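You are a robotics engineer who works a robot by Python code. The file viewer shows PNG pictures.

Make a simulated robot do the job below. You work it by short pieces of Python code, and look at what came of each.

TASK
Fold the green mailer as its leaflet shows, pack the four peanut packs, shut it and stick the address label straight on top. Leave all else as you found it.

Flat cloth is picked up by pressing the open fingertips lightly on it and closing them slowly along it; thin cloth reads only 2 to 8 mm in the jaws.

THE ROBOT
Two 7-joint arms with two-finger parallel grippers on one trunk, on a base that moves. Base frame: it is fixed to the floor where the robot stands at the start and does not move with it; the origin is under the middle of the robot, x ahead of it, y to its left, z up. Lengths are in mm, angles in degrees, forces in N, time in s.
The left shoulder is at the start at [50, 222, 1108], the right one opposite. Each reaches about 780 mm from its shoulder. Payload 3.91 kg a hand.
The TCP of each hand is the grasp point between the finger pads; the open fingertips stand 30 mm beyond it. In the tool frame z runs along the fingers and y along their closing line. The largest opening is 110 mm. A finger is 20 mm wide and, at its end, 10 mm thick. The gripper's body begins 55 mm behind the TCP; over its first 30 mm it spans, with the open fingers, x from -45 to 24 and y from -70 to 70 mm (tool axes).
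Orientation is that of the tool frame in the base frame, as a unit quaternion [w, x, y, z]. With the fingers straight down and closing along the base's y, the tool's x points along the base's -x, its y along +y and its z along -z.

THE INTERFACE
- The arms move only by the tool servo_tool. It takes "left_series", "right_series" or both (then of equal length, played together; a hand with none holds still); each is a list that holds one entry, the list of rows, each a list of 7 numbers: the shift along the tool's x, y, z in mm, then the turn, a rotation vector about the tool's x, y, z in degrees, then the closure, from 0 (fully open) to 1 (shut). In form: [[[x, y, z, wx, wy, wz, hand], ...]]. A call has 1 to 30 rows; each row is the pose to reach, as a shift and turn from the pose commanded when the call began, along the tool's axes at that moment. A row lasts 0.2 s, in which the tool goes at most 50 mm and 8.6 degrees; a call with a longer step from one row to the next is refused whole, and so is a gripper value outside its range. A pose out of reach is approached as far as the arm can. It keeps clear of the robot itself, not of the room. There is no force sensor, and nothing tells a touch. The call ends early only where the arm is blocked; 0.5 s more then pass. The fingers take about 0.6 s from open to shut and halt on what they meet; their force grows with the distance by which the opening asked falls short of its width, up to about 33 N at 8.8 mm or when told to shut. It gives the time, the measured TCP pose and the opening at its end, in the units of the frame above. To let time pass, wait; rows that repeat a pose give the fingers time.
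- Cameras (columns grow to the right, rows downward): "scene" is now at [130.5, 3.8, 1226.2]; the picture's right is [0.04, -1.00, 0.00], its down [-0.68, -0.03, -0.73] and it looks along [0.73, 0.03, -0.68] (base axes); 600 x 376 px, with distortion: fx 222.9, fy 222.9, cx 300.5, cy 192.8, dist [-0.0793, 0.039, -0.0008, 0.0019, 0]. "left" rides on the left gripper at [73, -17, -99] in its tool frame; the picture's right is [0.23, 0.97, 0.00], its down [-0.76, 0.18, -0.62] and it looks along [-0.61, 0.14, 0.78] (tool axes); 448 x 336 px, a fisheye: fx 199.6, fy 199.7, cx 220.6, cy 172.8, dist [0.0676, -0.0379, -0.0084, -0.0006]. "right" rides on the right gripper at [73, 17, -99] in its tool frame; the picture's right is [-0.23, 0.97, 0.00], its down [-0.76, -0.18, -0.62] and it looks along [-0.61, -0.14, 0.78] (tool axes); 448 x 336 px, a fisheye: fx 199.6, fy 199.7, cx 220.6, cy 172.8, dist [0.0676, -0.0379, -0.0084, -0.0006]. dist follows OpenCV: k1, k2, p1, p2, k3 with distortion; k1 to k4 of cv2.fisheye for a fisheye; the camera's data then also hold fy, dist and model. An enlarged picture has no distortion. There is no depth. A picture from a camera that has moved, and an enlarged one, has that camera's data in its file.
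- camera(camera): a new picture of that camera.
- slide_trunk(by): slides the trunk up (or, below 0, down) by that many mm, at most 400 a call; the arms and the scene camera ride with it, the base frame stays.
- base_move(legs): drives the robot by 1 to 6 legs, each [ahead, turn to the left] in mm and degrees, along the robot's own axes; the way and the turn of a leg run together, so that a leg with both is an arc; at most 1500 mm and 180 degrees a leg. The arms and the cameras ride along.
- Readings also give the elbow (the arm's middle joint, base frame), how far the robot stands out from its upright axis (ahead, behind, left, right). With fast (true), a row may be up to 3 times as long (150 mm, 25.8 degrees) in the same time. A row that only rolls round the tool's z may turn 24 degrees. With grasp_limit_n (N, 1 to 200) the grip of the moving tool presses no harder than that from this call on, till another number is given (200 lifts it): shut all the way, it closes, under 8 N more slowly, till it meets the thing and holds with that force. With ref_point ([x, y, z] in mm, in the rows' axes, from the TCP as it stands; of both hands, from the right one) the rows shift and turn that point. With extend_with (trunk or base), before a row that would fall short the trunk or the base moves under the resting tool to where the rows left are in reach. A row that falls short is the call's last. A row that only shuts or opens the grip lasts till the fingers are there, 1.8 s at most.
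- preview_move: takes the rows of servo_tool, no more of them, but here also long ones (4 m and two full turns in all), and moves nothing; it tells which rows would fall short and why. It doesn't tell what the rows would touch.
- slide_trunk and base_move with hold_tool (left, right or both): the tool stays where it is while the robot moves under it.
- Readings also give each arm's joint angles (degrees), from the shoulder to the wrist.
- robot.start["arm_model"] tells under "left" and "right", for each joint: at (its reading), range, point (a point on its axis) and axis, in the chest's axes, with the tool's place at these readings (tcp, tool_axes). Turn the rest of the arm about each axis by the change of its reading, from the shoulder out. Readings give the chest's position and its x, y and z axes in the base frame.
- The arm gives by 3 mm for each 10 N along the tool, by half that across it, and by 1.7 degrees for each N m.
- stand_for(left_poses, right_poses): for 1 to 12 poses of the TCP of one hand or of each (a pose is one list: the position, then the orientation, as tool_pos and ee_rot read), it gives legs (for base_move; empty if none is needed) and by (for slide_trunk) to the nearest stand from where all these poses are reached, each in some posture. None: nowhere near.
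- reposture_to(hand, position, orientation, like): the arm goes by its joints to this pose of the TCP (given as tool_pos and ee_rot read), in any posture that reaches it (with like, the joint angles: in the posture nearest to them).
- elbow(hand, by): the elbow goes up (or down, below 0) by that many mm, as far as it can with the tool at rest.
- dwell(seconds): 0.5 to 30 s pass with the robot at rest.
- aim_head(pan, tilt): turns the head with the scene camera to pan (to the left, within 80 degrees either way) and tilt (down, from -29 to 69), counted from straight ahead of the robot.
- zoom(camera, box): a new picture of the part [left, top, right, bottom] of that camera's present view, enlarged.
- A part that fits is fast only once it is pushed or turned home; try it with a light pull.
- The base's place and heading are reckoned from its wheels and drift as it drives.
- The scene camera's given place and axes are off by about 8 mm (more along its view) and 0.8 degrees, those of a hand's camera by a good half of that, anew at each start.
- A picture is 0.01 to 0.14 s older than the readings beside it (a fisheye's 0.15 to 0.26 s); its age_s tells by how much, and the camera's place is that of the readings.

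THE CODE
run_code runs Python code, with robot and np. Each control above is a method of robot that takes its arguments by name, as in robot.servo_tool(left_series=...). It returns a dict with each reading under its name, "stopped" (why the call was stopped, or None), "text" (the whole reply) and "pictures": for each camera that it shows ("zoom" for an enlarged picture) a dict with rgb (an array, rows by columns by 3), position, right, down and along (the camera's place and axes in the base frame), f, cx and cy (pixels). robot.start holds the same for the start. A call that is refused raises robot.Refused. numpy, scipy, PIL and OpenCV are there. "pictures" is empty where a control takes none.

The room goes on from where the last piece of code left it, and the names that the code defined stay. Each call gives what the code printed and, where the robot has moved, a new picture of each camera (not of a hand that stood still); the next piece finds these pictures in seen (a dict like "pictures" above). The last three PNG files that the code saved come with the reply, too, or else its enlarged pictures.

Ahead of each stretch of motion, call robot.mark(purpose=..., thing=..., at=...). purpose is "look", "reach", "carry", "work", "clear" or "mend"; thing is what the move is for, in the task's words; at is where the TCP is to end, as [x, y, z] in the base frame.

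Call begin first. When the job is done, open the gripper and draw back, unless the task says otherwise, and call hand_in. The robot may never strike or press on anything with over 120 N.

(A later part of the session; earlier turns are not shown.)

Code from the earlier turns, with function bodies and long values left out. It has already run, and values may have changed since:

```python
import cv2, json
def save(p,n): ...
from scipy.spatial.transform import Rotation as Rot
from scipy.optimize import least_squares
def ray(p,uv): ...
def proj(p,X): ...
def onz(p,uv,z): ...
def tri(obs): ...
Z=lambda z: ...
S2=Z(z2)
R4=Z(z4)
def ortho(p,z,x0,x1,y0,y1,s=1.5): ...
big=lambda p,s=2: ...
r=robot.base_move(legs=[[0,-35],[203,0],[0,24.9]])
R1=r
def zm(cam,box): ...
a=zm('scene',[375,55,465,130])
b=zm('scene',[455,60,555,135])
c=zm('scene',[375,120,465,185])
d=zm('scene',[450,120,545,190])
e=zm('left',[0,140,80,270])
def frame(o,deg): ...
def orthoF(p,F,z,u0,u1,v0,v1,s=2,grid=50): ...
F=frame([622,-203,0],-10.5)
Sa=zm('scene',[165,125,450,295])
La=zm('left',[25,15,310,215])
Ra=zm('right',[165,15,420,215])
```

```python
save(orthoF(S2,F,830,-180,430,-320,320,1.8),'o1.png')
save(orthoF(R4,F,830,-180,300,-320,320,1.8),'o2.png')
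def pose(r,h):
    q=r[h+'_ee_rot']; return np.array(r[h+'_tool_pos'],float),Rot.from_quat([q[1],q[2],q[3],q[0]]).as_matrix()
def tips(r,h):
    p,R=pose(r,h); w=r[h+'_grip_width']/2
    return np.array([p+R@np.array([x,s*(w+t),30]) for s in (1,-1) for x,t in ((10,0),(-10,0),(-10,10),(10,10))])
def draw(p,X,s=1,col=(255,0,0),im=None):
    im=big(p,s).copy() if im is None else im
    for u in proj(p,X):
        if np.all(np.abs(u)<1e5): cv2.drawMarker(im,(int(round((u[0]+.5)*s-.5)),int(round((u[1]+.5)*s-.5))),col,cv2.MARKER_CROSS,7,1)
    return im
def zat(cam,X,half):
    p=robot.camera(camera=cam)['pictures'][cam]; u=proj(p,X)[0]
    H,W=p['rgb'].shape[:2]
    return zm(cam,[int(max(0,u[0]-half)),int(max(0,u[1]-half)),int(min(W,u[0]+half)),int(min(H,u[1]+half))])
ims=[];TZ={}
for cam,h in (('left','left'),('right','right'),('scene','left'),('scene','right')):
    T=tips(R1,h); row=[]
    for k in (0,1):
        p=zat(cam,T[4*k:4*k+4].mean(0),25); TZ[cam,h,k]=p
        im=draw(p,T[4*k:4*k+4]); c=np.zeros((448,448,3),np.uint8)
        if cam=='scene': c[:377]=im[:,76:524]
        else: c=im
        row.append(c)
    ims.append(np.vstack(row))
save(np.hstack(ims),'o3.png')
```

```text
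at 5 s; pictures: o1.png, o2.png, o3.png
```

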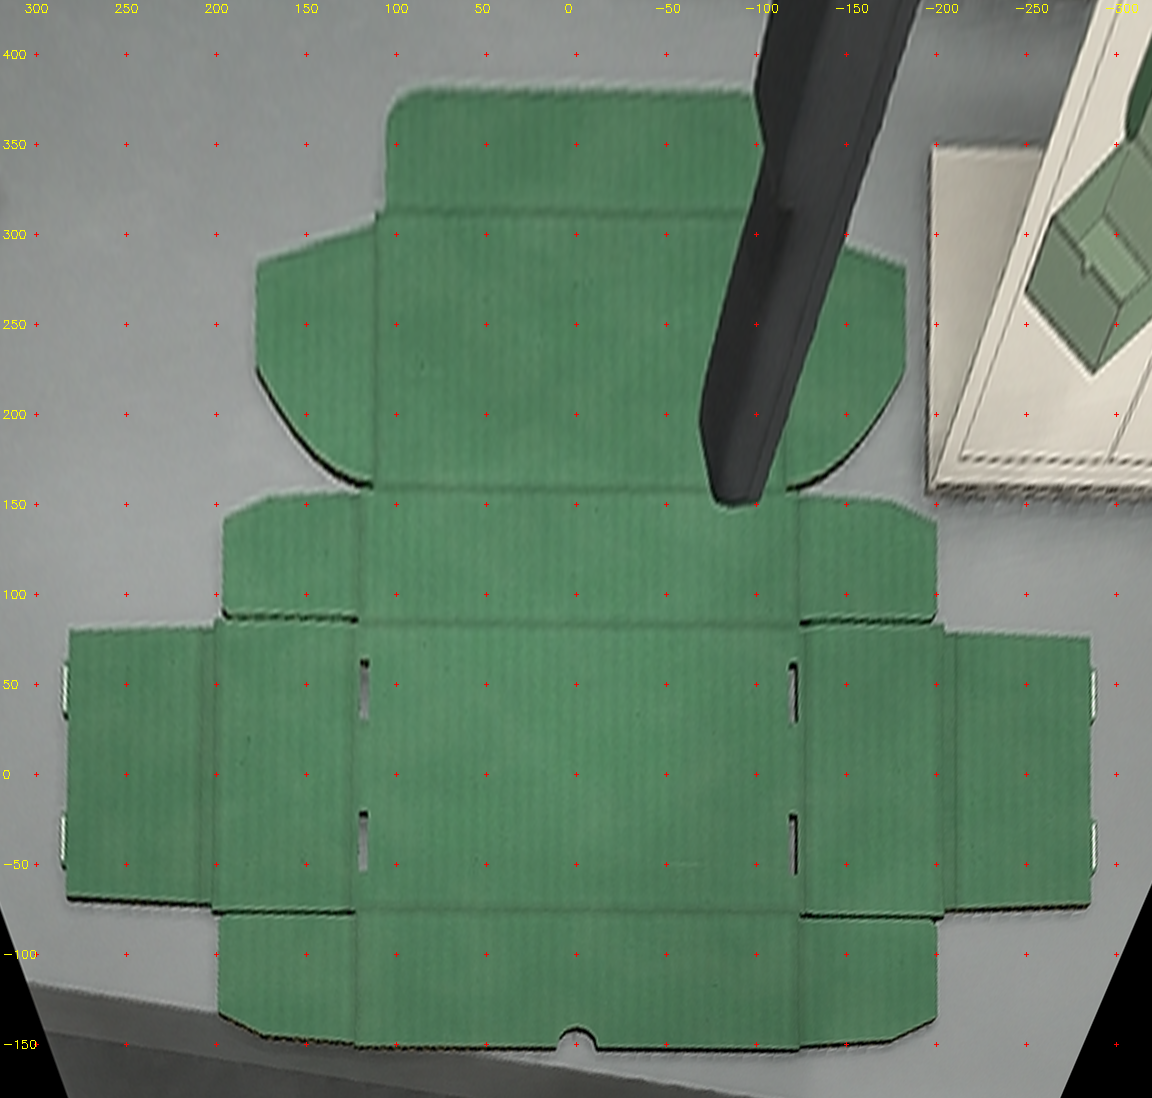

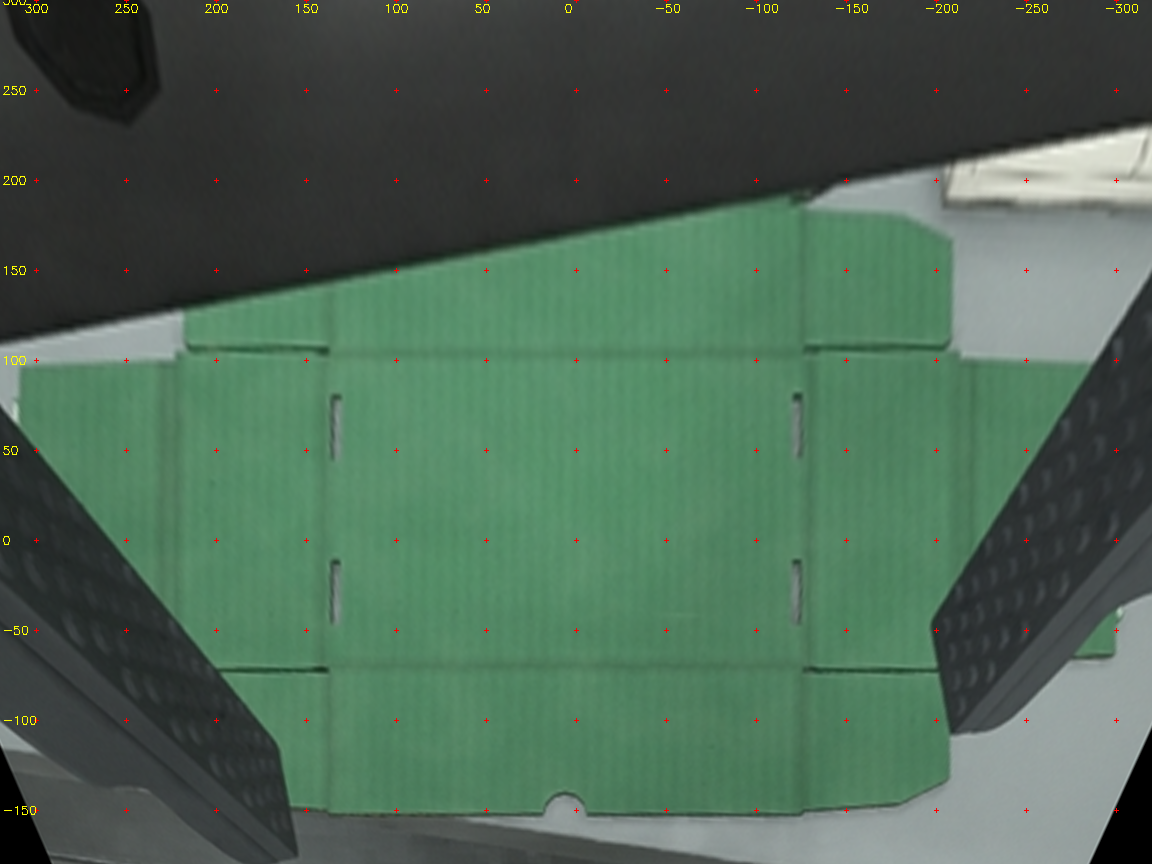

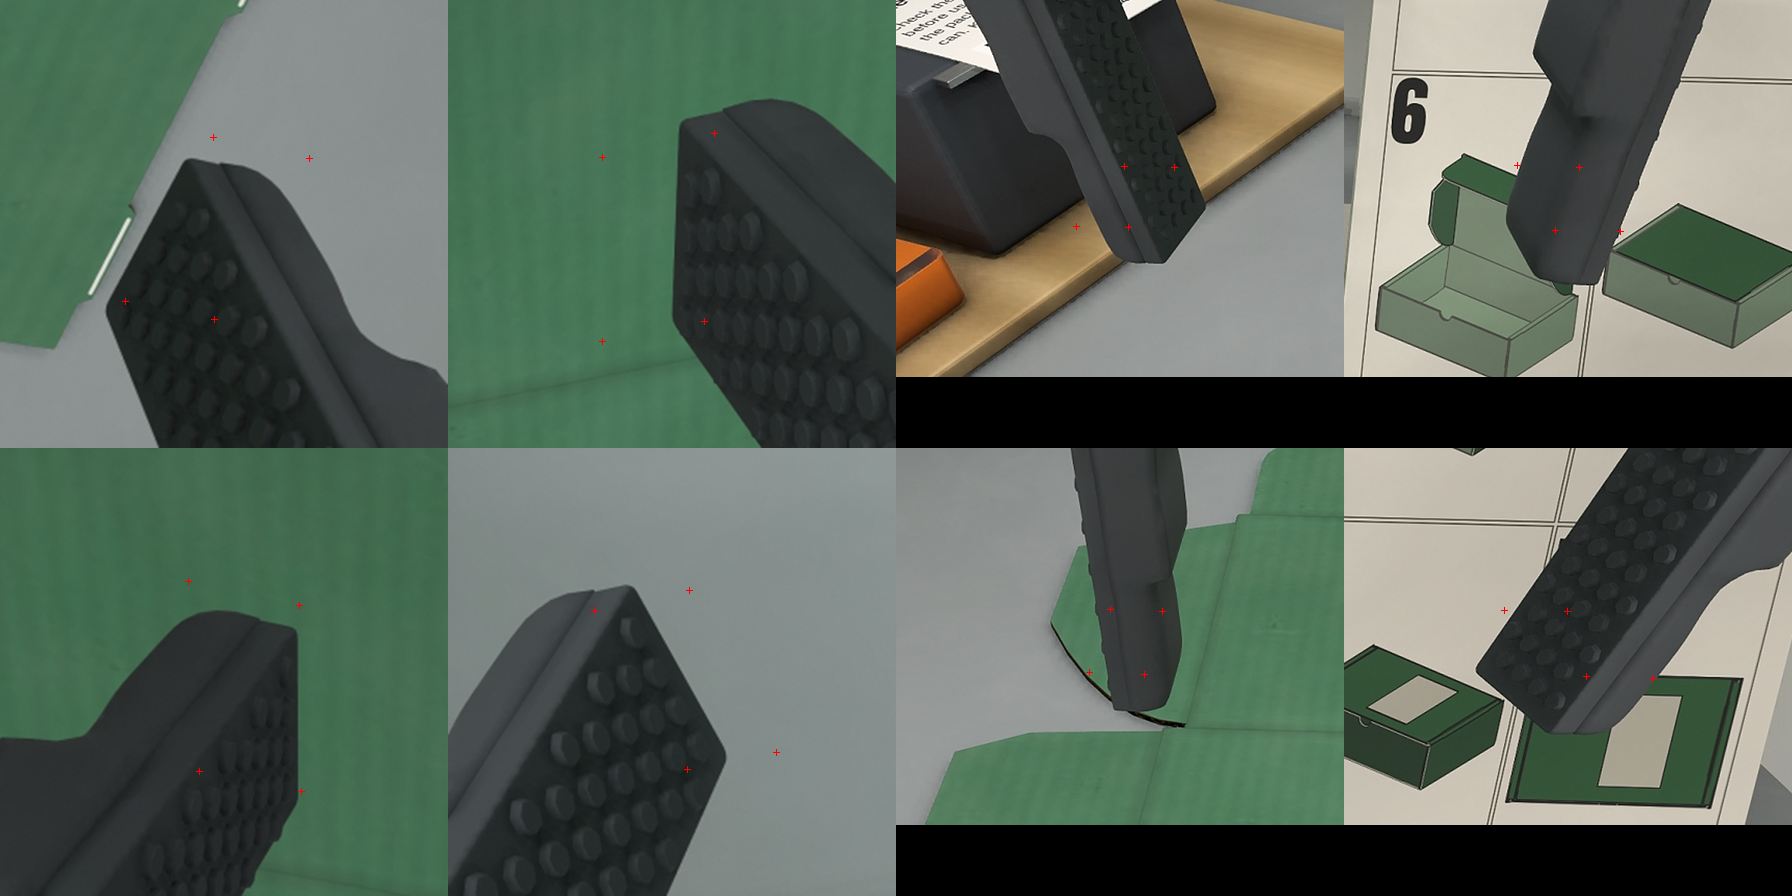

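```python
CAL={c:np.zeros(7) for c in ('scene','left','right')}
def corr(p,cam,c=None):
    c=CAL[cam] if c is None else c
    q=dict(p); M=np.array([p['right'],p['down'],p['along']]).T
    U,_,Vt=np.linalg.svd(M); M=U@Vt
    q['position']=p['position']+M@c[:3]
    M2=M@Rot.from_rotvec(np.radians(c[3:6])).as_matrix()
    q['right'],q['down'],q['along']=M2.T
    q['f']=p['f']*(1+c[6]/100)
    if 'fy' in p: q['fy']=p['fy']*(1+c[6]/100)
    return q
def o2uv(p,F,z,u1,v1,s,px):
    X=np.array([u1-px[1]/s,v1-px[0]/s,z])@F[1].T+F[0]; return proj(p,X)[0]
names=['sLF','sLN','sRF','sRN','notch','iLN','iLF','iRN','iRF','bL','bR','fL','fR','tuckL','tuckR','wL1','wR1','wR2','lidL','lidR']
raw=[('scene',1,Sa,430,dict(sLF=(344,692),sLN=(343,846),sRF=(776,692),sRN=(776,846),notch=(560,1034),iLN=(45,904),iLF=(47,635),iRN=(1074,905),iRF=(1072,637),bL=(201,520),bR=(918,522),fL=(199,1020),fR=(921,1020),lidL=(354,209),lidR=(766,211),wL1=(233,263),wR1=(886,265))),
('left',1,La,300,dict(sLF=(351,454),sLN=(350,611),sRF=(797,452),sRN=(797,611),notch=(573,805),iLN=(46,672),iLF=(48,395),iRN=(1108,671),iRF=(1108,392),bL=(206,272),bR=(946,270),fL=(203,791),fR=(947,790))),
('right',1,Ra,300,dict(sLF=(297,458),sLN=(298,624),sRF=(756,455),sRN=(757,620),notch=(529,821),iRN=(1074,680),iRF=(1073,392),bL=(144,273),bR=(907,268),fL=(147,808),fR=(911,803))),
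('scene',0,S2,430,dict(sLF=(364,689),sLN=(363,841),sRF=(793,692),sRN=(793,844),notch=(576,1028),iLN=(67,897),iLF=(69,631),iRN=(1090,904),iRF=(1090,639),bL=(224,520),bR=(936,523),fL=(219,1013),fR=(937,1017),lidL=(376,212),wL1=(258,264),wR1=(906,267))),
('right',0,R4,300,dict(sLF=(336,427),sLN=(336,592),sRF=(797,426),sRN=(797,592),notch=(565,793),iLF=(20,368),iRN=(1114,655),bR=(952,240),fR=(949,778)))]
OBS=[(cam,st,p,n,o2uv(p,F,830,u1,320,1.8,px)) for cam,st,p,u1,d in raw for n,px in d.items()]
TOBS=[]
for key,lst in {('left','left',0):[(0,(187,158)),(1,(106,312))],('left','left',1):[(0,(297,180)),(1,(298,357))],('right','right',0):[(0,(232,122)),(1,(224,320))],('right','right',1):[(0,(184,138)),(1,(279,309))],
 ('scene','left',0):[(0,(346,262)),(1,(386,208))],('scene','left',1):[(0,(294,261))],('scene','right',0):[(0,(329,284))],('scene','right',1):[(0,(278,285)),(1,(208,222))]}.items():
    for i,px in lst: TOBS.append((key[0],TZ[key],tips(R1,key[1])[4*key[2]+i],np.array(px,float)))
LN=sorted({o[3] for o in OBS}); flat=['sLF','sLN','sRF','sRN']
X0={n:onz(o[2],o[4],830)[0] for o in OBS[::-1] for n in [o[3]]}
def res(x,fs=0.01,ret=False):
    c={k:x[7*i:7*i+7] for i,k in enumerate(CAL)}; od=x[21:24]; z0=x[24]; L={n:x[25+3*i:28+3*i] for i,n in enumerate(LN)}
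    out=[]
    Ro=Rot.from_euler('z',od[2],degrees=True).as_matrix()
    for cam,st,p,n,uv in OBS:
        X=L[n]
        if st==0: X=Ro@X+np.r_[od[:2],0]
        q=corr(p,cam,c[cam]); out+=list((proj(q,X)[0]-uv)/p['f']*np.linalg.norm(X-p['position'])/0.6)
    for cam,p,X,uv in TOBS:
        q=corr(p,cam,c[cam]); out+=list((proj(q,X)[0]-uv)/p['f']*np.linalg.norm(X-p['position'])/(1.0 if cam=='scene' else 0.6))
    for k in c:
        s=1 if k=='scene' else .6
        out+=list(c[k]/np.array([6*s,6*s,10*s,.7*s,.7*s,.7*s,fs]))
    out+=list(od/np.array([8,8,.6]))
    for n in LN: out.append((L[n][2]-z0)/(0.2 if n in flat else 6))
    if ret: return c,od,z0,L
    return np.array(out)
x0=np.r_[np.zeros(24),840,np.concatenate([X0[n] for n in LN])]
for fs in (0.01,2):
    s=least_squares(res,x0,args=(fs,)); c,od,z0,L=res(s.x,ret=True)
    np.set_printoptions(precision=2)
    print('fs',fs,'cost',s.cost,'z0',z0,'sd',np.sqrt(np.linalg.inv(s.jac.T@s.jac)[24,24]),od); print(c)
    for n in LN: print(n,(L[n]-F[0])@F[1]-[0,0,z0])
```

```text
fs 0.01 cost 31.71260774184403 z0 852.2856504194517 sd 0.9659483874073241 [ 0.16 -1.95 -0.43]
{'scene': array([-1.06, -3.47, -7.61,  0.55, -0.06, -0.32,  0.  ]), 'left': array([ 0.38, -1.61, -4.05, -0.25,  0.38, -0.1 , -0.  ]), 'right': array([-0.73, -0.75, 14.99,  0.15,  0.08,  0.14,  0.  ])}
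bL [128.69 204.56  -0.53]
bR [ 130.16 -183.44   -0.06]
fL [-143.39  203.66   -0.47]
fR [-141.1  -185.08   -0.5 ]
iLF [ 64.52 287.37  -0.4 ]
iLN [-81.47 286.67  -0.44]
iRF [  66.26 -266.66    0.8 ]
iRN [ -78.9  -267.38    0.32]
lidL [301.12 123.69  -0.94]
lidR [ 300.66 -100.64    0.  ]
notch [-149.83    9.58   -0.68]
sLF [ 34.3  126.75  -0.03]
sLN [-49.37 126.57   0.01]
sRF [  35.52 -106.29    0.02]
sRN [ -47.95 -106.65   -0.01]
wL1 [266.16 187.73   1.63]
wR1 [ 269.05 -165.35    1.56]
fs 2 cost 30.289159374371206 z0 853.6604378280782 sd 1.5610715847530652 [-0.23 -1.68 -0.41]
{'scene': array([-0.84, -3.38, -7.52,  0.56, -0.09, -0.34, -0.12]), 'left': array([ 0.17, -1.35, -2.25, -0.13,  0.43, -0.11, -0.92]), 'right': array([-0.87, -0.59, 15.35,  0.22,  0.14,  0.1 , -0.27])}
bL [126.67 204.14  -0.3 ]
bR [ 128.   -182.64    0.41]
fL [-144.35  203.17   -0.58]
fR [-141.51 -184.84   -1.11]
iLF [ 62.47 286.64  -0.04]
iLN [-82.89 285.89  -0.22]
iRF [  64.69 -265.74    1.  ]
iRN [ -79.48 -266.91   -0.16]
lidL [298.16 123.54  -0.39]
lidR [ 298.72 -100.12   -0.  ]
notch [-150.52    9.53   -0.99]
sLF [ 32.78 126.52  -0.02]
sLN [-50.6  126.26   0.  ]
sRF [  34.11 -105.98    0.04]
sRN [ -49.   -106.35   -0.03]
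wL1 [263.35 187.35   2.14]
wR1 [ 266.53 -164.56    1.94]
at 5 s; pictures: none, as the robot has not moved
```

```python
s=least_squares(res,x0,args=(0.01,)); c,od,z0,L=res(s.x,ret=True)
for k in c: CAL[k]=c[k].copy()
ctr=np.mean([L[n] for n in flat],0); dv=L['iLF']+L['iLN']-L['iRF']-L['iRN']; ang=np.degrees(np.arctan2(-dv[0],dv[1]))
ZT=849.5
W=frame([ctr[0],ctr[1],ZT],ang); print(W[0],ang)
toW=lambda X:(np.array(X,float)-W[0])@W[1]
frW=lambda X:np.array(X,float)@W[1].T+W[0]
def cz(cam,box): return corr(zm(cam,box),cam)
def cpic(cam): return corr(robot.camera(camera=cam)['pictures'][cam],cam)
Sc=corr(Sa,'scene')
save(orthoF(Sc,W,3,-190,400,-310,310,2.2),'o1.png')
def boxpts(lo,hi):
    return np.array([[x,y,z] for x in (lo[0],hi[0]) for y in (lo[1],hi[1]) for z in (lo[2],hi[2])],float)
BE=[(0,1),(2,3),(4,5),(6,7),(0,2),(1,3),(4,6),(5,7),(0,4),(1,5),(2,6),(3,7)]
def gboxes(h,w):
    s=-1 if h=='left' else 1; a=w/2
    return [('tip+',(-10,a,3),(10,a+10,30)),('tip-',(-10,-a-10,3),(10,-a,30)),('fin+',(-10,a,-55),(10,a+15,3)),('fin-',(-10,-a-15,-55),(10,-a,3)),
     ('rail',(-45,-70,-85),(24,70,-55)),('body',(-45,-70,-130),(35,70,-85)),('wrist',(-42,-42,-230),(42,42,-130)),('cam',(55,s*17-25,-135),(100,s*17+25,-85))]
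def wire(im,p,X,edges,s=1,col=(255,255,0)):
    for i,j in edges:
        u=proj(p,np.linspace(X[i],X[j],8)); 
        if np.abs(u).max()<2e4: cv2.polylines(im,[np.round((u+.5)*s-.5).astype(np.int32)],False,col,1,cv2.LINE_AA)
p=cz('scene',[100,0,320,190]); im=big(p,2).copy(); pp,RR=pose(R1,'left')
for n,lo,hi in gboxes('left',110): wire(im,p,boxpts(lo,hi)@RR.T+pp,BE,2)
save(im,'o2.png')
print(toW(R1['chest position']))
```

```text
[ 617.08 -191.82  849.5 ] -10.277319879422889
[-460.47   -5.01  259.6 ]
at 5 s; pictures: o1.png, o2.png
```

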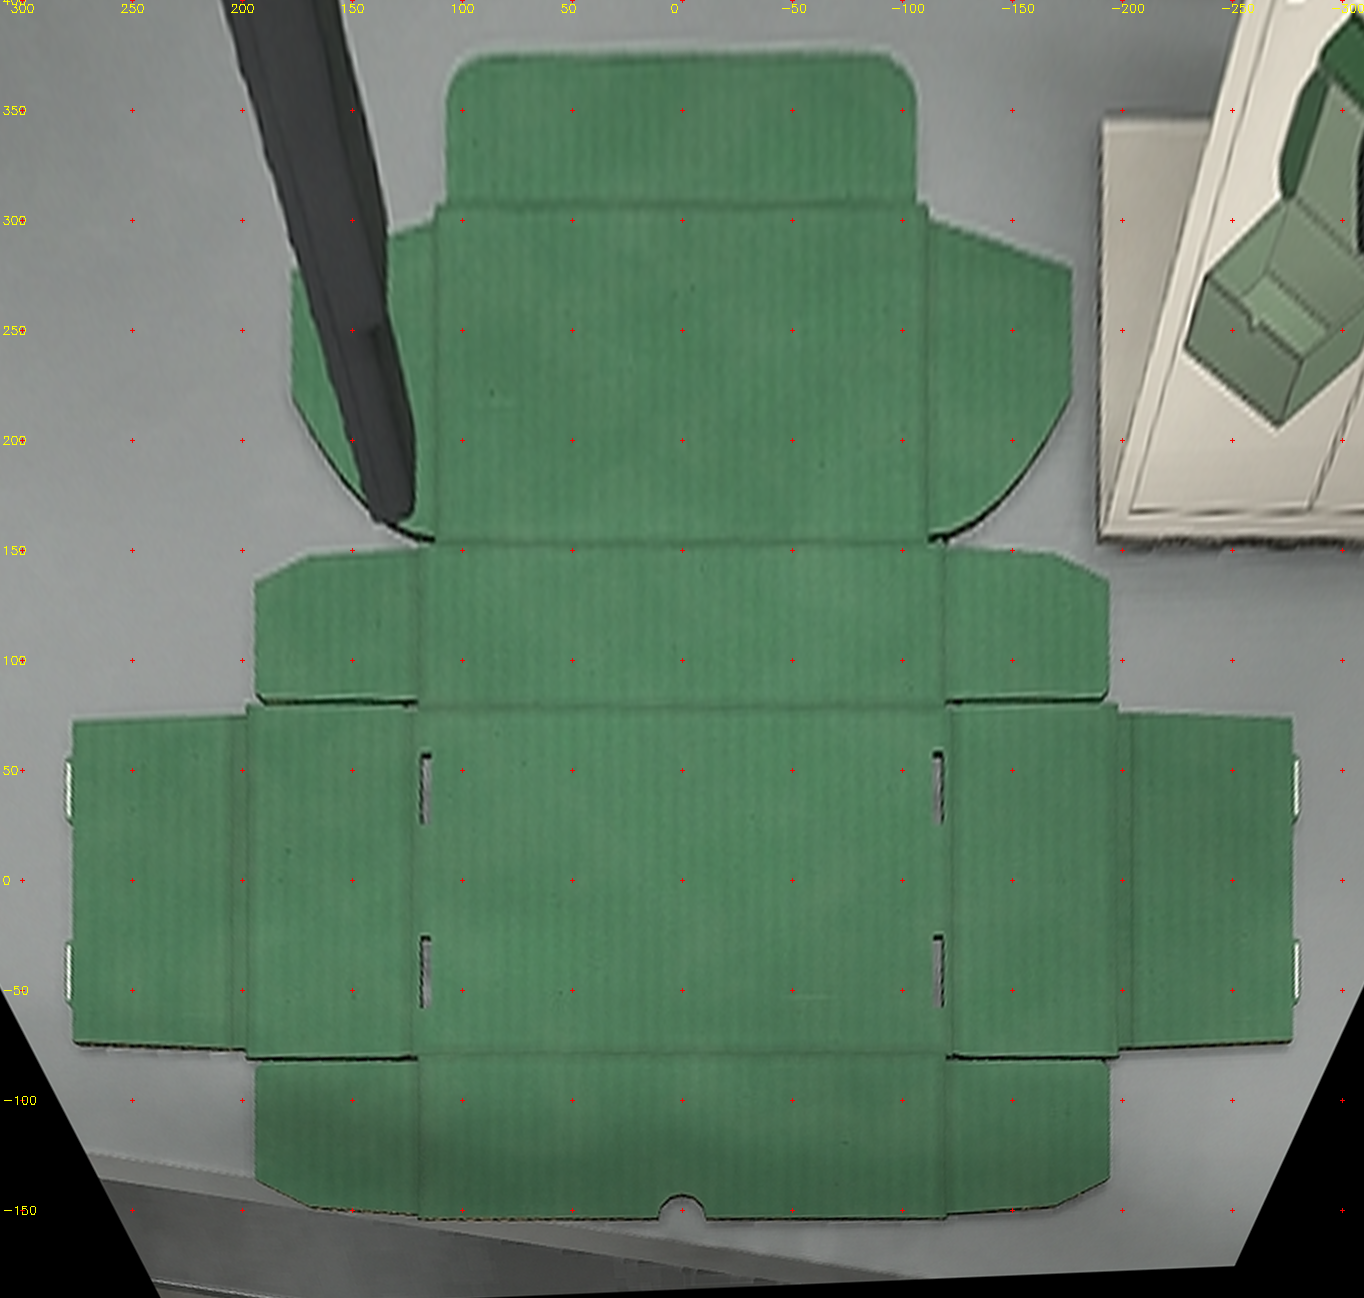

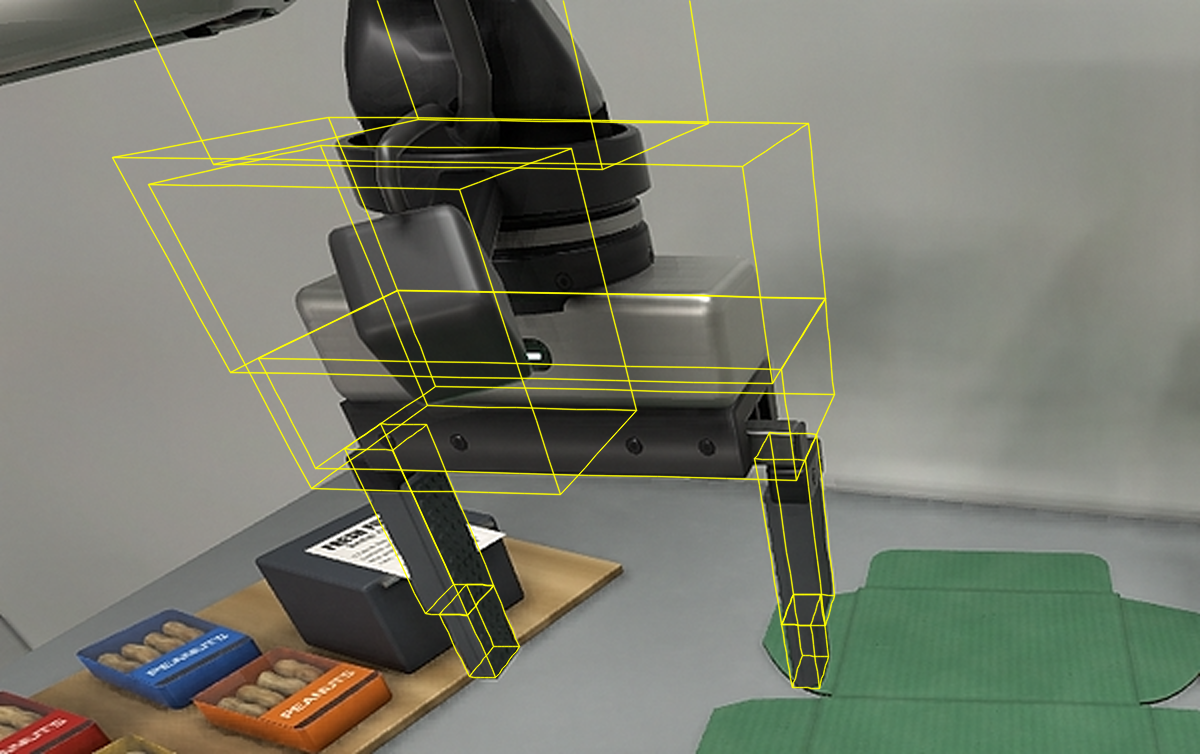

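```python
np.set_printoptions(precision=1)
from matplotlib.path import Path as MPath
```

```text
Traceback (most recent call last):
  File "code14", line 3, in <module>
    from matplotlib.path import Path as MPath
ModuleNotFoundError: No module named 'matplotlib'
at 5 s; pictures: none, as the robot has not moved
```

```python
np.set_printoptions(precision=1)
rad=np.radians; A3=lambda *a:np.array(a,float)
def RV(ax,deg): ax=np.array(ax,float); return Rot.from_rotvec(ax/np.linalg.norm(ax)*rad(deg)).as_matrix()
U_,V_,Z_=np.eye(3)
def ori(z,y=None,x=None):
    z=np.array(z,float); z/=np.linalg.norm(z)
    if y is not None:
        y=np.array(y,float); y=y-z*(y@z); y/=np.linalg.norm(y); x=np.cross(y,z)
    else:
        x=np.array(x,float); x=x-z*(x@z); x/=np.linalg.norm(x); y=np.cross(z,x)
    return np.c_[x,y,z]
DOWN=ori(-Z_,y=V_)
def at(pt,target,R,w): return (np.array(target,float)-R@np.array(pt,float),R,float(w))
def gboxes(h,w):
    s=-1 if h=='left' else 1; a=w/2
    return [('tip+',(-10,a,3),(10,a+10,30)),('tip-',(-10,-a-10,3),(10,-a,30)),('fin+',(-10,a,-55),(10,a+15,3)),('fin-',(-10,-a-15,-55),(10,-a,3)),
     ('body',(-45,-58,-102),(25,58,-55)),('wrist',(-38,-38,-225),(38,38,-102)),('cam',(40,s*17-18,-135),(98,s*17+18,-86))]
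# blank model: name:(parent, hinge point, axis, polygon)
PAN={'base':(None,None,None,[(-78.6,-122.3),(78.6,-122.3),(78.6,122.3),(-78.6,122.3)]),
 'front':('base',(-78.6,0),V_,[(-78.6,-119.5),(-78.6,119.5),(-153.6,119.5),(-153.6,-119.5)]),
 'back':('base',(78.6,0),-V_,[(78.6,-119.5),(78.6,119.5),(154,119.5),(154,-119.5)]),
 'lid':('back',(154,0),-V_,[(154,-112.3),(154,112.3),(307.3,112.3),(307.3,-112.3)]),
 'tuck':('lid',(307.3,0),-V_,[(307.3,-107),(307.3,107),(360,107),(371,101),(374.5,90),(374.5,-90),(371,-101),(360,-107)])}
for t,s in (('L',1),('R',-1)):
    m=lambda P:[(u,s*v) for u,v in P]
    PAN['ef'+t]=('front',(0,s*119.5),s*U_,m([(-82.5,119.5),(-82.5,194),(-136,194),(-148,170),(-151,119.5)]))
    PAN['eb'+t]=('back',(0,s*119.5),s*U_,m([(82.5,119.5),(82.5,194),(136,194),(148,170),(151,119.5)]))
    PAN['o'+t]=('base',(0,s*122.3),s*U_,m([(-80,122.3),(80,122.3),(80,197.7),(-80,197.7)]))
    PAN['s'+t]=('o'+t,(0,s*197.7),s*U_,m([(-76,197.7),(76,197.7),(76,204.5),(-76,204.5)]))
    PAN['i'+t]=('s'+t,(0,s*204.5),s*U_,m([(-76,204.5),(76,204.5),(73.5,276.8),(55,276.8),(55,280),(26,280),(26,276.8),(-26,276.8),(-26,280),(-55,280),(-55,276.8),(-73.5,276.8)]))
    PAN['w'+t]=('lid',(0,s*112.3),s*U_,m([(156,112.3),(158,124),(168,139),(190,158),(220,177.3),(278,177.3),(301,112.3)]))
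ANG={k:0. for k in PAN}; BP=A3(0,0,0)
def ptf(n,ang=None,bp=None):
    ang={**ANG,**(ang or {})}; bp=BP if bp is None else bp
    if n=='base': return RV(Z_,bp[2]),A3(bp[0],bp[1],1.5)
    par,h,ax,_=PAN[n]; R,t=ptf(par,ang,bp); Q=RV(ax,ang[n]); h=A3(h[0],h[1],0)
    return R@Q,t+R@(h-Q@h)
def ppt(n,u,v,d=0,ang=None,bp=None):
    R,t=ptf(n,ang,bp); return R@A3(u,v,d)+t
def ppoly(n,ang=None,bp=None,d=0):
    R,t=ptf(n,ang,bp); P=np.array(PAN[n][3],float); return np.c_[P,np.full(len(P),d)]@R.T+t
SAMP={}
for n in PAN:
    P=np.array(PAN[n][3],np.float32); g=[(u,v) for u in np.arange(P[:,0].min(),P[:,0].max(),5) for v in np.arange(P[:,1].min(),P[:,1].max(),5) if cv2.pointPolygonTest(P,(float(u),float(v)),False)>=0]
    for a,b in zip(P,np.roll(P,1,0)): g+=list(np.linspace(a,b,int(np.linalg.norm(a-b)/3)+2))
    SAMP[n]=np.c_[np.array(g),np.zeros(len(g))]
def sdbox(X,lo,hi):
    lo=np.array(lo,float);hi=np.array(hi,float); q=np.abs(X-(lo+hi)/2)-(hi-lo)/2
    return np.linalg.norm(np.maximum(q,0),axis=1)+np.minimum(q.max(1),0)
def gpts(h,P):
    out=[]
    for n,lo,hi in gboxes(h,P[2]):
        B=boxpts(lo,hi); out+=[np.linspace(B[i],B[j],8) for i,j in BE]
    return np.vstack(out)@P[1].T+P[0]
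def clear(h,P,ang=None,bp=None,thr=6,other=None):
    out={}
    for n in PAN:
        R,t=ptf(n,ang,bp); X=(SAMP[n]@R.T+t-P[0])@P[1]
        for g,lo,hi in gboxes(h,P[2]):
            d=sdbox(X,lo,hi).min()-1.5
            if d<thr: out[g+'/'+n]=round(d,1)
    for g,lo,hi in gboxes(h,P[2]):
        z=(boxpts(lo,hi)@P[1].T+P[0])[:,2].min()
        if z<thr: out[g+'/table']=round(z,1)
    if other is not None:
        X=(gpts('left' if h=='right' else 'right',other)-P[0])@P[1]
        d=min(sdbox(X,lo,hi).min() for g,lo,hi in gboxes(h,P[2]))
        if d<thr+25: out['hand']=round(d,1)
    return {k:float(v) for k,v in out.items()}
def overlay(p,ang=None,bp=None,s=2,only=None):
    im=big(p,s).copy()
    for n in (only or PAN):
        X=frW(ppoly(n,ang,bp)); wire(im,p,X,[(i,(i+1)%len(X)) for i in range(len(X))],s,(255,255,0))
    return im
AM=robot.start['arm_model']
def fk(h,q,all_=False):
    m=AM[h]; R=np.eye(3); t=np.zeros(3); pts=[]
    for i in range(7):
        pt=np.array(m['point'][i]); pts.append(R@pt+t); Q=RV(m['axis'][i],q[i]-m['at'][i]); t=t+R@(pt-Q@pt); R=R@Q
    p=R@np.array(m['tcp'])+t; T=R@np.array(m['tool_axes']).T
    return (p,T,np.array(pts)) if all_ else (p,T)
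LAST=R1
def chest(r=None):
    r=r or LAST; return np.array(r['chest position']),np.array(r['chest axes']).T
def ik(h,P,q0=None,dz=0):
    c,C=chest(); c=c+[0,0,dz]; p=C.T@(frW(P[0])-c); T=C.T@W[1]@P[1]
    q0=np.array(LAST[h+'_joint angles'] if q0 is None else q0,float); rg=np.array(AM[h]['range'])
    def f(q):
        a,b=fk(h,q); return np.r_[a-p,Rot.from_matrix(T.T@b).as_rotvec()*200,(q-q0)*0.01]
    s=least_squares(f,np.clip(q0,rg[:,0]+1.1,rg[:,1]-1.1),bounds=(rg[:,0]+1,rg[:,1]-1))
    return s.x,float(np.linalg.norm(s.fun[:6]))
def meas(h,r=None):
    r=r or LAST; p,R=pose(r,h); return (toW(p),W[1].T@R,r[h+'_grip_width'])
for h in ('left','right'):
    c,C=chest(); p,T=fk(h,LAST[h+'_joint angles']); print(C@p+c,LAST[h+'_tool_pos'],meas(h)[0])
print(np.array(LAST['chest axes']))
```

```text
[ 562.3  -53.5 1077.2] [562.4, -55.3, 1075.7] [-78.2 124.6 226.2]
[ 490.1 -351.4 1123.8] [490.0, -351.8, 1122.9] [ -96.5 -180.1  273.4]
[[ 1.  -0.2  0. ]
 [ 0.2  1.  -0. ]
 [ 0.   0.   1. ]]
at 5 s; pictures: none, as the robot has not moved
```

```python
def qW(R):
    q=Rot.from_matrix(W[1]@R).as_quat(); return [q[3],q[0],q[1],q[2]]
def rep(h,P,ang=None,bp=None,q0=None,other=None,dz=0,tag=''):
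    q,e=ik(h,P,q0,dz); print(tag,'tcp',P[0],'q',np.round(q),'err %.1f'%e,clear(h,P,ang,bp,other=other)); return q
bp=A3(-45,0,0)
HOLD=at((0,0,30),(-55,-55,3),DOWN,90)
rep('right',HOLD,bp=bp)
for name,yd in (('camR',-U_),('camL',U_)):
  for side in (0,15):
    q=None
    for th in (0,40,80,115):
        R=RV(U_,-side)@RV(V_,-20)@ori(-Z_,y=yd); sg=-np.sign(yd[0])
        if th<80: P=at((0,sg*35,15),ppt('front',-153.6,85,-1.5,{'front':th},bp),R,70)
        else: P=at((0,sg*35,30),ppt('front',-138,85,-1.5,{'front':th},bp),R,70)
        q=rep('left',P,{'front':th},bp,q,HOLD,tag=f'{name} {side} {th}')
print('wing')
def wingpose(back,al,lid=0,beta=12,w=3,bp=bp):
    a={'back':back,'wL':al,'lid':lid,'front':90}; R,t=ptf('wL',a,bp)
    Rt=R@ori(A3(np.sin(rad(beta)),-np.cos(rad(beta)),0),y=-Z_)
    return at((0,0,30),R@A3(240,135,0)+t,Rt,w),a
R=RV(U_,-4)@RV(V_,-12)@DOWN
q=rep('left',at((10,35,30),ppt('wL',228,177.3,-1.5,None,bp),R,70),{'front':90},bp,None,HOLD)
for b,al,lid in ((0,55,0),(30,40,0),(60,25,0),(90,10,0),(110,5,0),(110,5,-20)):
    P,a=wingpose(b,al,lid); q=rep('left',P,a,bp,q,HOLD,tag=f'{b} {al}'); print('   holder',clear('right',HOLD,a,bp))
```

```text
tcp [-55. -55.  33.] q [  83.   24.  -89.  102.  -97.   90. -102.] err 0.0 {'tip+/base': 0.0, 'tip-/base': 0.0, 'tip+/table': 3.0, 'tip-/table': 3.0}
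camR 0 0 tcp [-170.8   85.    26.1] q [  71.   33.  -89.  143. -126.  103.   15.] err 0.0 {'tip+/front': -1.0, 'tip+/table': -17.5, 'hand': 16.0}
camR 0 40 tcp [-154.3   85.    74.6] q [  77.   33.  -80.  141. -115.  105.   13.] err 0.0 {'tip+/front': -0.2, 'hand': 7.0}
camR 0 80 tcp [-112.8   85.    99.9] q [  80.   34.  -76.  134. -110.  104.    4.] err 0.0 {'tip+/front': 0.1, 'hand': 14.3}
camR 0 115 tcp [-77.2  85.   96.1] q [  80.   35.  -77.  127. -112.  101.   -2.] err 0.0 {'tip+/front': 0.1, 'hand': 4.0}
camR 15 0 tcp [-170.8   91.7   25.2] q [  96.   43. -113.  143. -124.   67.   21.] err 19.1 {'tip-/base': 5.0, 'tip+/front': -1.8, 'tip-/front': 4.3, 'tip+/table': -19.5, 'fin+/table': 3.3}
camR 15 40 tcp [-154.3   91.7   73.7] q [ 129.   34. -132.  143. -108.   46.   24.] err 13.6 {'tip+/front': -1.1}
camR 15 80 tcp [-112.8   95.4   98.5] q [ 133.   38. -132.  139. -101.   45.   14.] err 0.0 {'tip+/front': -0.1}
camR 15 115 tcp [-77.2  95.4  94.8] q [ 131.   37. -132.  131.  -98.   43.    7.] err 0.0 {'tip+/front': 0.1}
camL 0 0 tcp [-170.8   85.    26.1] q [ 100.   28. -114.  143. -118.   81. -151.] err 0.0 {'tip-/front': -1.0, 'tip-/table': -17.5}
camL 0 40 tcp [-154.3   85.    74.6] q [ 107.   32. -107.  141. -106.   81. -158.] err 0.0 {'tip-/front': -0.2}
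camL 0 80 tcp [-112.8   85.    99.9] q [ 109.   34. -104.  134. -101.   80. -169.] err 0.0 {'tip-/front': 0.1}
camL 0 115 tcp [-77.2  85.   96.1] q [ 135.   20. -133.  127.  -90.   49. -171.] err 3.0 {'tip-/front': 0.1}
camL 15 0 tcp [-170.8   91.7   25.2] q [ 130.   18. -146.  143. -133.   35. -128.] err 19.0 {'tip+/base': 5.0, 'tip+/front': 4.3, 'tip-/front': -1.8, 'tip-/table': -19.5, 'fin-/table': 3.3}
camL 15 40 tcp [-154.3   91.7   73.7] q [ 144.   19. -146.  143. -112.   27. -144.] err 13.5 {'tip-/front': -1.1}
camL 15 80 tcp [-112.8   95.4   98.5] q [ 146.   25. -146.  139. -100.   28. -161.] err 0.0 {'tip-/front': -0.1}
camL 15 115 tcp [-77.2  95.4  94.8] q [ 142.   25. -146.  131.  -94.   28. -170.] err 0.0 {'tip-/front': 0.1}
wing
 tcp [186.5 144.6  33.8] q [  89.   15.  -99.   42.  -86.   70. -152.] err 0.0 {'tip-/lid': 2.0, 'tip+/wL': -1.4, 'tip-/wL': 4.5, 'tip+/table': -0.7, 'tip-/table': 4.9}
0 55 tcp [188.8 142.2  44.1] q [  81.   23.  -82.   41.  -68.   66. -167.] err 0.0 {'tip+/wL': -0.0, 'tip-/wL': -0.0, 'fin+/wL': -0.0, 'fin-/wL': -0.0}
   holder {'tip+/base': 0.0, 'tip-/base': 0.0, 'tip+/table': 3.0, 'tip-/table': 3.0}
30 40 tcp [151.2 152.2 108.1] q [  51.   37.  -37.   80.  -90.   54. -171.] err 4.8 {'tip+/wL': -0.0, 'tip-/wL': 0.0, 'fin+/wL': -0.0, 'fin-/wL': 0.0}
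   holder {'tip+/base': 0.0, 'tip-/base': 0.0, 'tip+/table': 3.0, 'tip-/table': 3.0}
60 25 tcp [ 92.1 159.5 146.9] q [  50.   58.  -56.  108.  -90.   13. -171.] err 61.7 {'tip+/wL': -0.0, 'tip-/wL': -0.0, 'fin+/wL': -0.0, 'fin-/wL': -0.0}
   holder {'tip+/base': 0.0, 'tip-/base': 0.0, 'tip+/table': 3.0, 'tip-/table': 3.0}
90 10 tcp [ 24.6 163.6 156.7] q [  72.   61.  -93.   89. -161.  -58. -121.] err 0.0 {'tip+/wL': 0.0, 'tip-/wL': -0.0, 'fin+/wL': 0.0, 'fin-/wL': -0.0}
   holder {'tip+/base': 0.0, 'tip-/base': 0.0, 'tip+/table': 3.0, 'tip-/table': 3.0}
110 5 tcp [-23.7 164.1 145.8] q [  73.   63.  -97.   92. -163.  -67. -142.] err 0.0 {'tip+/wL': -0.0, 'tip-/wL': -0.0, 'fin+/wL': -0.0, 'fin-/wL': -0.0}
   holder {'tip+/base': 0.0, 'tip-/base': 0.0, 'body/lid': -4.2, 'wrist/lid': -29.1, 'wrist/tuck': -32.5, 'body/wR': -2.2, 'tip+/table': 3.0, 'tip-/table': 3.0}
110 5 tcp [  3.3 164.1 152.1] q [  77.   61. -100.   90. -160.  -63. -122.] err 0.0 {'tip+/wL': -0.0, 'tip-/wL': 0.0, 'fin+/wL': -0.0, 'fin-/wL': 0.0}
   holder {'tip+/base': 0.0, 'tip-/base': 0.0, 'tip+/table': 3.0, 'tip-/table': 3.0}
at 5 s; pictures: none, as the robot has not moved
```

```python
from scipy.interpolate import PchipInterpolator, CubicHermiteSpline
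CMD={h:meas(h) for h in ('left','right')}
for h in CMD: CMD[h]=(CMD[h][0],CMD[h][1],110.)
def dang(Ra,Rb): return np.degrees(Rot.from_matrix(Ra.T@Rb).magnitude())
def path(start,wps,v=30,om=6,ease=True):
    "wps: list of pose or (pose,nrows)"
    Ps=[start];ns=[]
    for w in wps:
        P,n=(w if len(w)==2 else (w,None)); a=Ps[-1]
        if n is None: n=max(1.,np.linalg.norm(P[0]-a[0])/v,dang(a[1],P[1])/om,abs(P[2]-a[2])/30)
        Ps.append(P);ns.append(n)
    R0=Ps[len(Ps)//2][1]
    Y=np.array([np.r_[P[0],Rot.from_matrix(R0.T@P[1]).as_rotvec(),P[2]] for P in Ps]); t=np.r_[0,np.cumsum(ns)]
    d=PchipInterpolator(t,Y).derivative()(t)
    if ease: d[0]*=0.4;d[-1]*=0.2
    sp=CubicHermiteSpline(t,Y,d); N=int(np.ceil(t[-1]-1e-6))
    while True:
        out=[(y[:3],R0@Rot.from_rotvec(y[3:6]).as_matrix(),float(y[6])) for y in sp(np.linspace(0,t[-1],N+1)[1:])]
        if all(np.linalg.norm(a[0]-b[0])<48 and dang(a[1],b[1])<8.4 for a,b in zip([start]+out,out)): return out
        N+=1
def rows(h,seq,c=None):
    c=c or CMD[h]
    return [[float(x) for x in np.r_[c[1].T@(P[0]-c[0]),np.degrees(Rot.from_matrix(c[1].T@P[1]).as_rotvec()),np.clip(1-P[2]/110,0,1)]] for P in seq]
def pad(L,R):
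    if L and R:
        n=max(len(L),len(R)); L=L+[L[-1]]*(n-len(L)); R=R+[R[-1]]*(n-len(R))
    return L,R
def prev(L=None,R=None):
    L,R=pad(L,R); kw={}
    for h,s in (('left',L),('right',R)):
        if s:
            idx=np.unique(np.round(np.linspace(0,len(s)-1,min(30,len(s)))).astype(int)); kw[h+'_series']=[rows(h,[s[i] for i in idx])]
    print('PREVIEW',robot.preview_move(**kw)['text'])
def status():
    for h in CMD:
        m=meas(h); c=CMD[h]
        print(h,'tcp',m[0],'err',m[0]-c[0],'rot',np.degrees(Rot.from_matrix(m[1]@c[1].T).as_rotvec()),'w %.1f/%.1f'%(m[2],c[2]),'q',np.round(LAST[h+'_joint angles']))
    print('chest',toW(LAST['chest position']),'t',LAST['time_s'])
def play(L=None,R=None,quiet=False,**kw):
    global LAST
    L,R=pad(L,R); n=len(L or R); k=int(np.ceil(n/30)); cuts=np.round(np.linspace(0,n,k+1)).astype(int)
    for a,b in zip(cuts,cuts[1:]):
        arg={h+'_series':[rows(h,s[a:b])] for h,s in (('left',L),('right',R)) if s}
        r=robot.servo_tool(**arg,**kw); LAST=r
        for h,s in (('left',L),('right',R)):
            if s: CMD[h]=s[b-1]
        if r['stopped']:
            print('STOPPED',r['stopped']); print(r['text']); status(); raise RuntimeError('stopped')
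    if not quiet: status()
    return r
def mark(purpose,thing,P): robot.mark(purpose=purpose,thing=thing,at=[float(x) for x in frW(P[0])])
def sh(P,d,w=None): return (P[0]+np.array(d,float),P[1],P[2] if w is None else float(w))
def chk(h,seq,ang=None,bp=None,others=None,step=1,doik=True):
    q=None
    for i in list(range(0,len(seq)-1,step))+[len(seq)-1]:
        o=None if others is None else others[min(i,len(others)-1)]
        a=ang[i] if isinstance(ang,list) else ang
        if doik: q=rep(h,seq[i],a,bp,q,o,tag=str(i))
        else: print(i,seq[i][0],clear(h,seq[i],a,bp,other=o))
HOLD0=at((0,0,30),(-15,-58,3),DOWN,88)
RF=RV(U_,-5)@RV(V_,-18)@ori(-Z_,y=-U_)
LREADY=at((0,35,30),(-185,110,45),RF,70)
Rs=path(CMD['right'],[sh(HOLD0,(-10,-25,90)),(sh(HOLD0,(0,0,7)),4)])
Ls=path(CMD['left'],[LREADY])
print(len(Ls),len(Rs)); chk('left',Ls,others=Rs,step=4); prev(Ls,Rs)
```

```text
16 11
0 tcp [-80.8 124.2 221.6] q [ 113.   39.  -88.  109.  -68.   99. -105.] err 0.0 {}
4 tcp [-101.1  121.5  186.8] q [112.  44. -90. 120. -72.  90. -79.] err 0.0 {}
8 tcp [-128.6  117.8  139.8] q [109.  48. -94. 134. -84.  81. -39.] err 0.0 {}
12 tcp [-152.2  114.6   99.2] q [104.  47. -98. 143. -99.  80.  -1.] err 1.5 {}
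15 tcp [-161.   113.4   84.2] q [ 115.   41. -113.  143. -100.   71.   14.] err 11.1 {}
PREVIEW left hand would fall short: row 14, 15, 16 (row 14: joint 4 at its end (1 is at the shoulder); short by 5.0 mm and 2.0 degrees; the last pose is in reach with the trunk moved by -100.0 mm; with extend_with the robot looks for a place from which the rows are in reach)
at 5 s; pictures: scene
```

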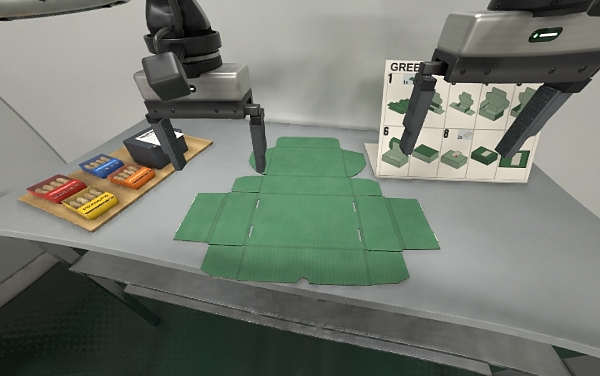

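```python
RH=RV(Z_,30)@DOWN
HOLD0=at((0,0,30),(0,-55,3),RH,90); PULL=A3(-25,20,0); HOLD=sh(HOLD0,PULL); bp=PULL.copy()
def fpose(th,tilt,vv=62,depth=15,rad_=153.6,w=70):
    R=RV(V_,-tilt)@ori(-Z_,y=-U_)
    return at((0,w/2,30-depth),ppt('front',-rad_,vv,-1.5,{'front':th},bp),R,w)
q=None
for th,tilt,dp,r_ in ((0,12,15,153.6),(20,15,15,153.6),(40,20,15,153.6),(60,22,15,153.6),(80,22,0,139),(100,22,0,139),(115,22,0,139)):
    P=fpose(th,tilt,depth=dp,rad_=r_); q=rep('left',P,{'front':th},bp,q,HOLD,tag=str(th)); print('    ',clear('right',HOLD,{'front':th},bp))
LREADY=sh(fpose(0,10),(-3,0,50))
Rs=path(CMD['right'],[sh(HOLD0,(-10,-25,90)),(sh(HOLD0,(0,0,7)),4)])
Ls=path(CMD['left'],[LREADY])
print(len(Ls),len(Rs)); chk('left',Ls,others=Rs,step=4); prev(Ls+[sh(fpose(0,12),(-5,0,0)),fpose(20,15),fpose(40,20),fpose(60,22)],Rs)
```

```text
0 tcp [-147.5   82.    21.9] q [  79.   35.  -92.  134. -114.   93.    9.] err 0.0 {'tip-/base': -2.4, 'tip+/front': -1.2, 'tip-/front': -2.4, 'tip+/table': -16.8, 'tip-/table': -0.1}
     {'tip+/base': 0.0, 'tip-/base': 0.0, 'tip+/table': 3.0, 'tip-/table': 3.0}
20 tcp [-144.7   82.    49.3] q [  82.   35.  -89.  136. -112.   95.   11.] err 0.0 {'tip+/front': -0.6}
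     {'tip+/base': 0.0, 'tip-/base': 0.0, 'tip+/table': 3.0, 'tip-/table': 3.0}
40 tcp [-134.3   82.    74.6] q [  85.   34.  -87.  138. -112.   97.   12.] err 0.0 {'tip+/front': -0.2}
     {'tip+/base': 0.0, 'tip-/base': 0.0, 'tip+/table': 3.0, 'tip-/table': 3.0}
60 tcp [-115.6   82.    92.7] q [  87.   35.  -85.  135. -111.   98.    9.] err 0.0 {'tip+/front': -0.0}
     {'tip+/base': 0.0, 'tip-/base': 0.0, 'tip+/table': 3.0, 'tip-/table': 3.0}
80 tcp [-94.4  82.  101.6] q [  88.   35.  -84.  131. -110.   97.    4.] err 0.0 {'tip+/front': 0.1, 'hand': 19.2}
     {'tip+/base': 0.0, 'tip-/base': 0.0, 'tip+/table': 3.0, 'tip-/table': 3.0}
100 tcp [-73.4  82.  102.2] q [  88.   35.  -84.  127. -110.   95.    0.] err 0.0 {'tip+/front': 0.1, 'hand': 5.1}
     {'tip+/base': 0.0, 'tip-/base': 0.0, 'tip+/table': 3.0, 'tip-/table': 3.0}
115 tcp [-58.2  82.   97.8] q [  88.   35.  -85.  124. -111.   94.   -2.] err 0.0 {'tip+/front': 0.1, 'hand': 5.1}
     {'tip+/base': 0.0, 'tip-/base': 0.0, 'tip+/table': 3.0, 'tip-/table': 3.0}
16 11
0 tcp [-80.5 123.2 221.2] q [ 113.   39.  -88.  109.  -68.   99. -105.] err 0.0 {}
4 tcp [-98.  112.8 183.1] q [112.  41. -92. 118. -72.  92. -78.] err 0.0 {}
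8 tcp [-121.7   98.7  131.6] q [109.  40. -96. 127. -81.  84. -38.] err 0.0 {}
12 tcp [-142.2   86.5   87.3] q [ 104.   36. -101.  133.  -92.   81.   -2.] err 0.0 {}
15 tcp [-149.7   82.    70.8] q [ 103.   34. -102.  134.  -96.   81.   11.] err 0.0 {}
PREVIEW every row is in reach
at 5 s; pictures: scene
```

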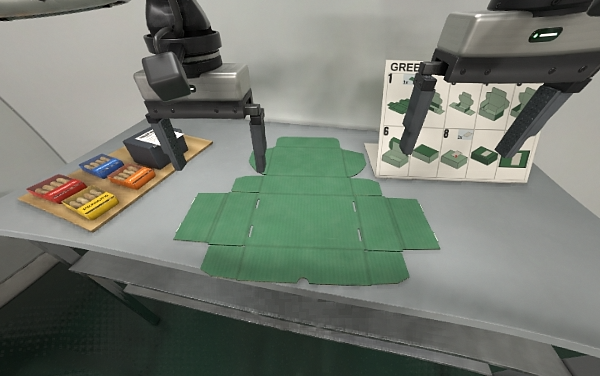

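```python
LREADY=sh(fpose(0,12,vv=70,depth=12,w=100),(-6,0,42))
Ls=path(CMD['left'],[LREADY])
Rs=path(CMD['right'],[(sh(HOLD0,(-12,-25,80)),10),(sh(HOLD0,(0,0,6)),5)])
mark('reach','green mailer',Rs[-1])
r=play(Ls,Rs)
```

```text
left tcp [-139.4   90.2   71.3] err [0.  0.2 1.3] rot [-0.2  0.1 -0.1] w 100.0/100.0 q [ 105.   36. -105.  135.  -98.   79.   10.]
right tcp [  2.  -55.7  39.9] err [ 2.  -0.7  0.9] rot [-0.3 -0.1  0.1] w 90.6/90.0 q [  91.   20.  -97.   88.  -89.   84. -142.]
chest [-460.5   -5.1  259.1] t 8.6
at 9 s; pictures: scene, right, left
```

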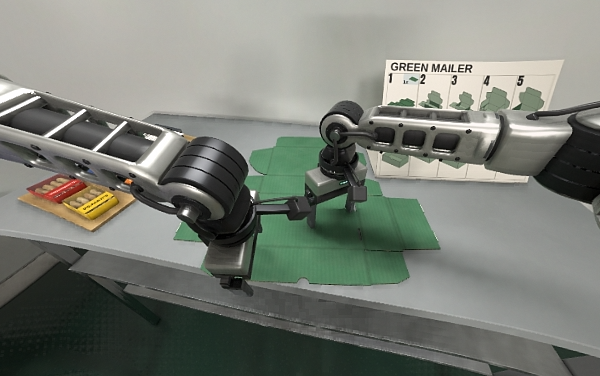

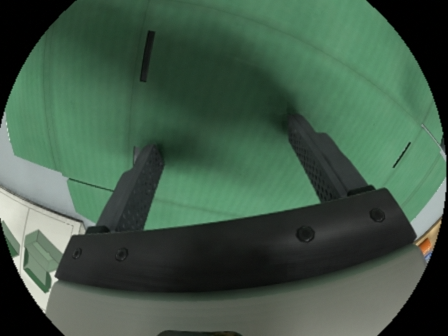

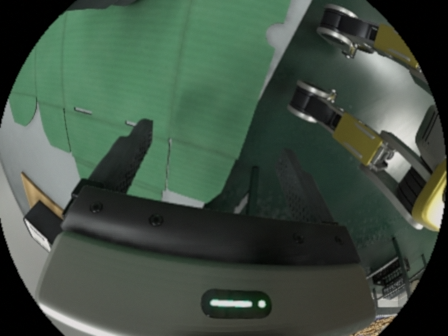

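```python
pr=cpic('right'); pl=cpic('left'); ps=cz('scene',[165,125,450,295])
save(np.hstack([overlay(pr),overlay(pl)]),'o1.png')
save(np.hstack([orthoF(pr,W,3,-110,110,-210,140,2.5),orthoF(pl,W,3,-170,50,-100,220,2.5)]),'o2.png')
a=zm('scene',[380,55,570,125]); save(big(a,2),'o3.png')
```

```text
at 9 s; pictures: o1.png, o2.png, o3.png
```

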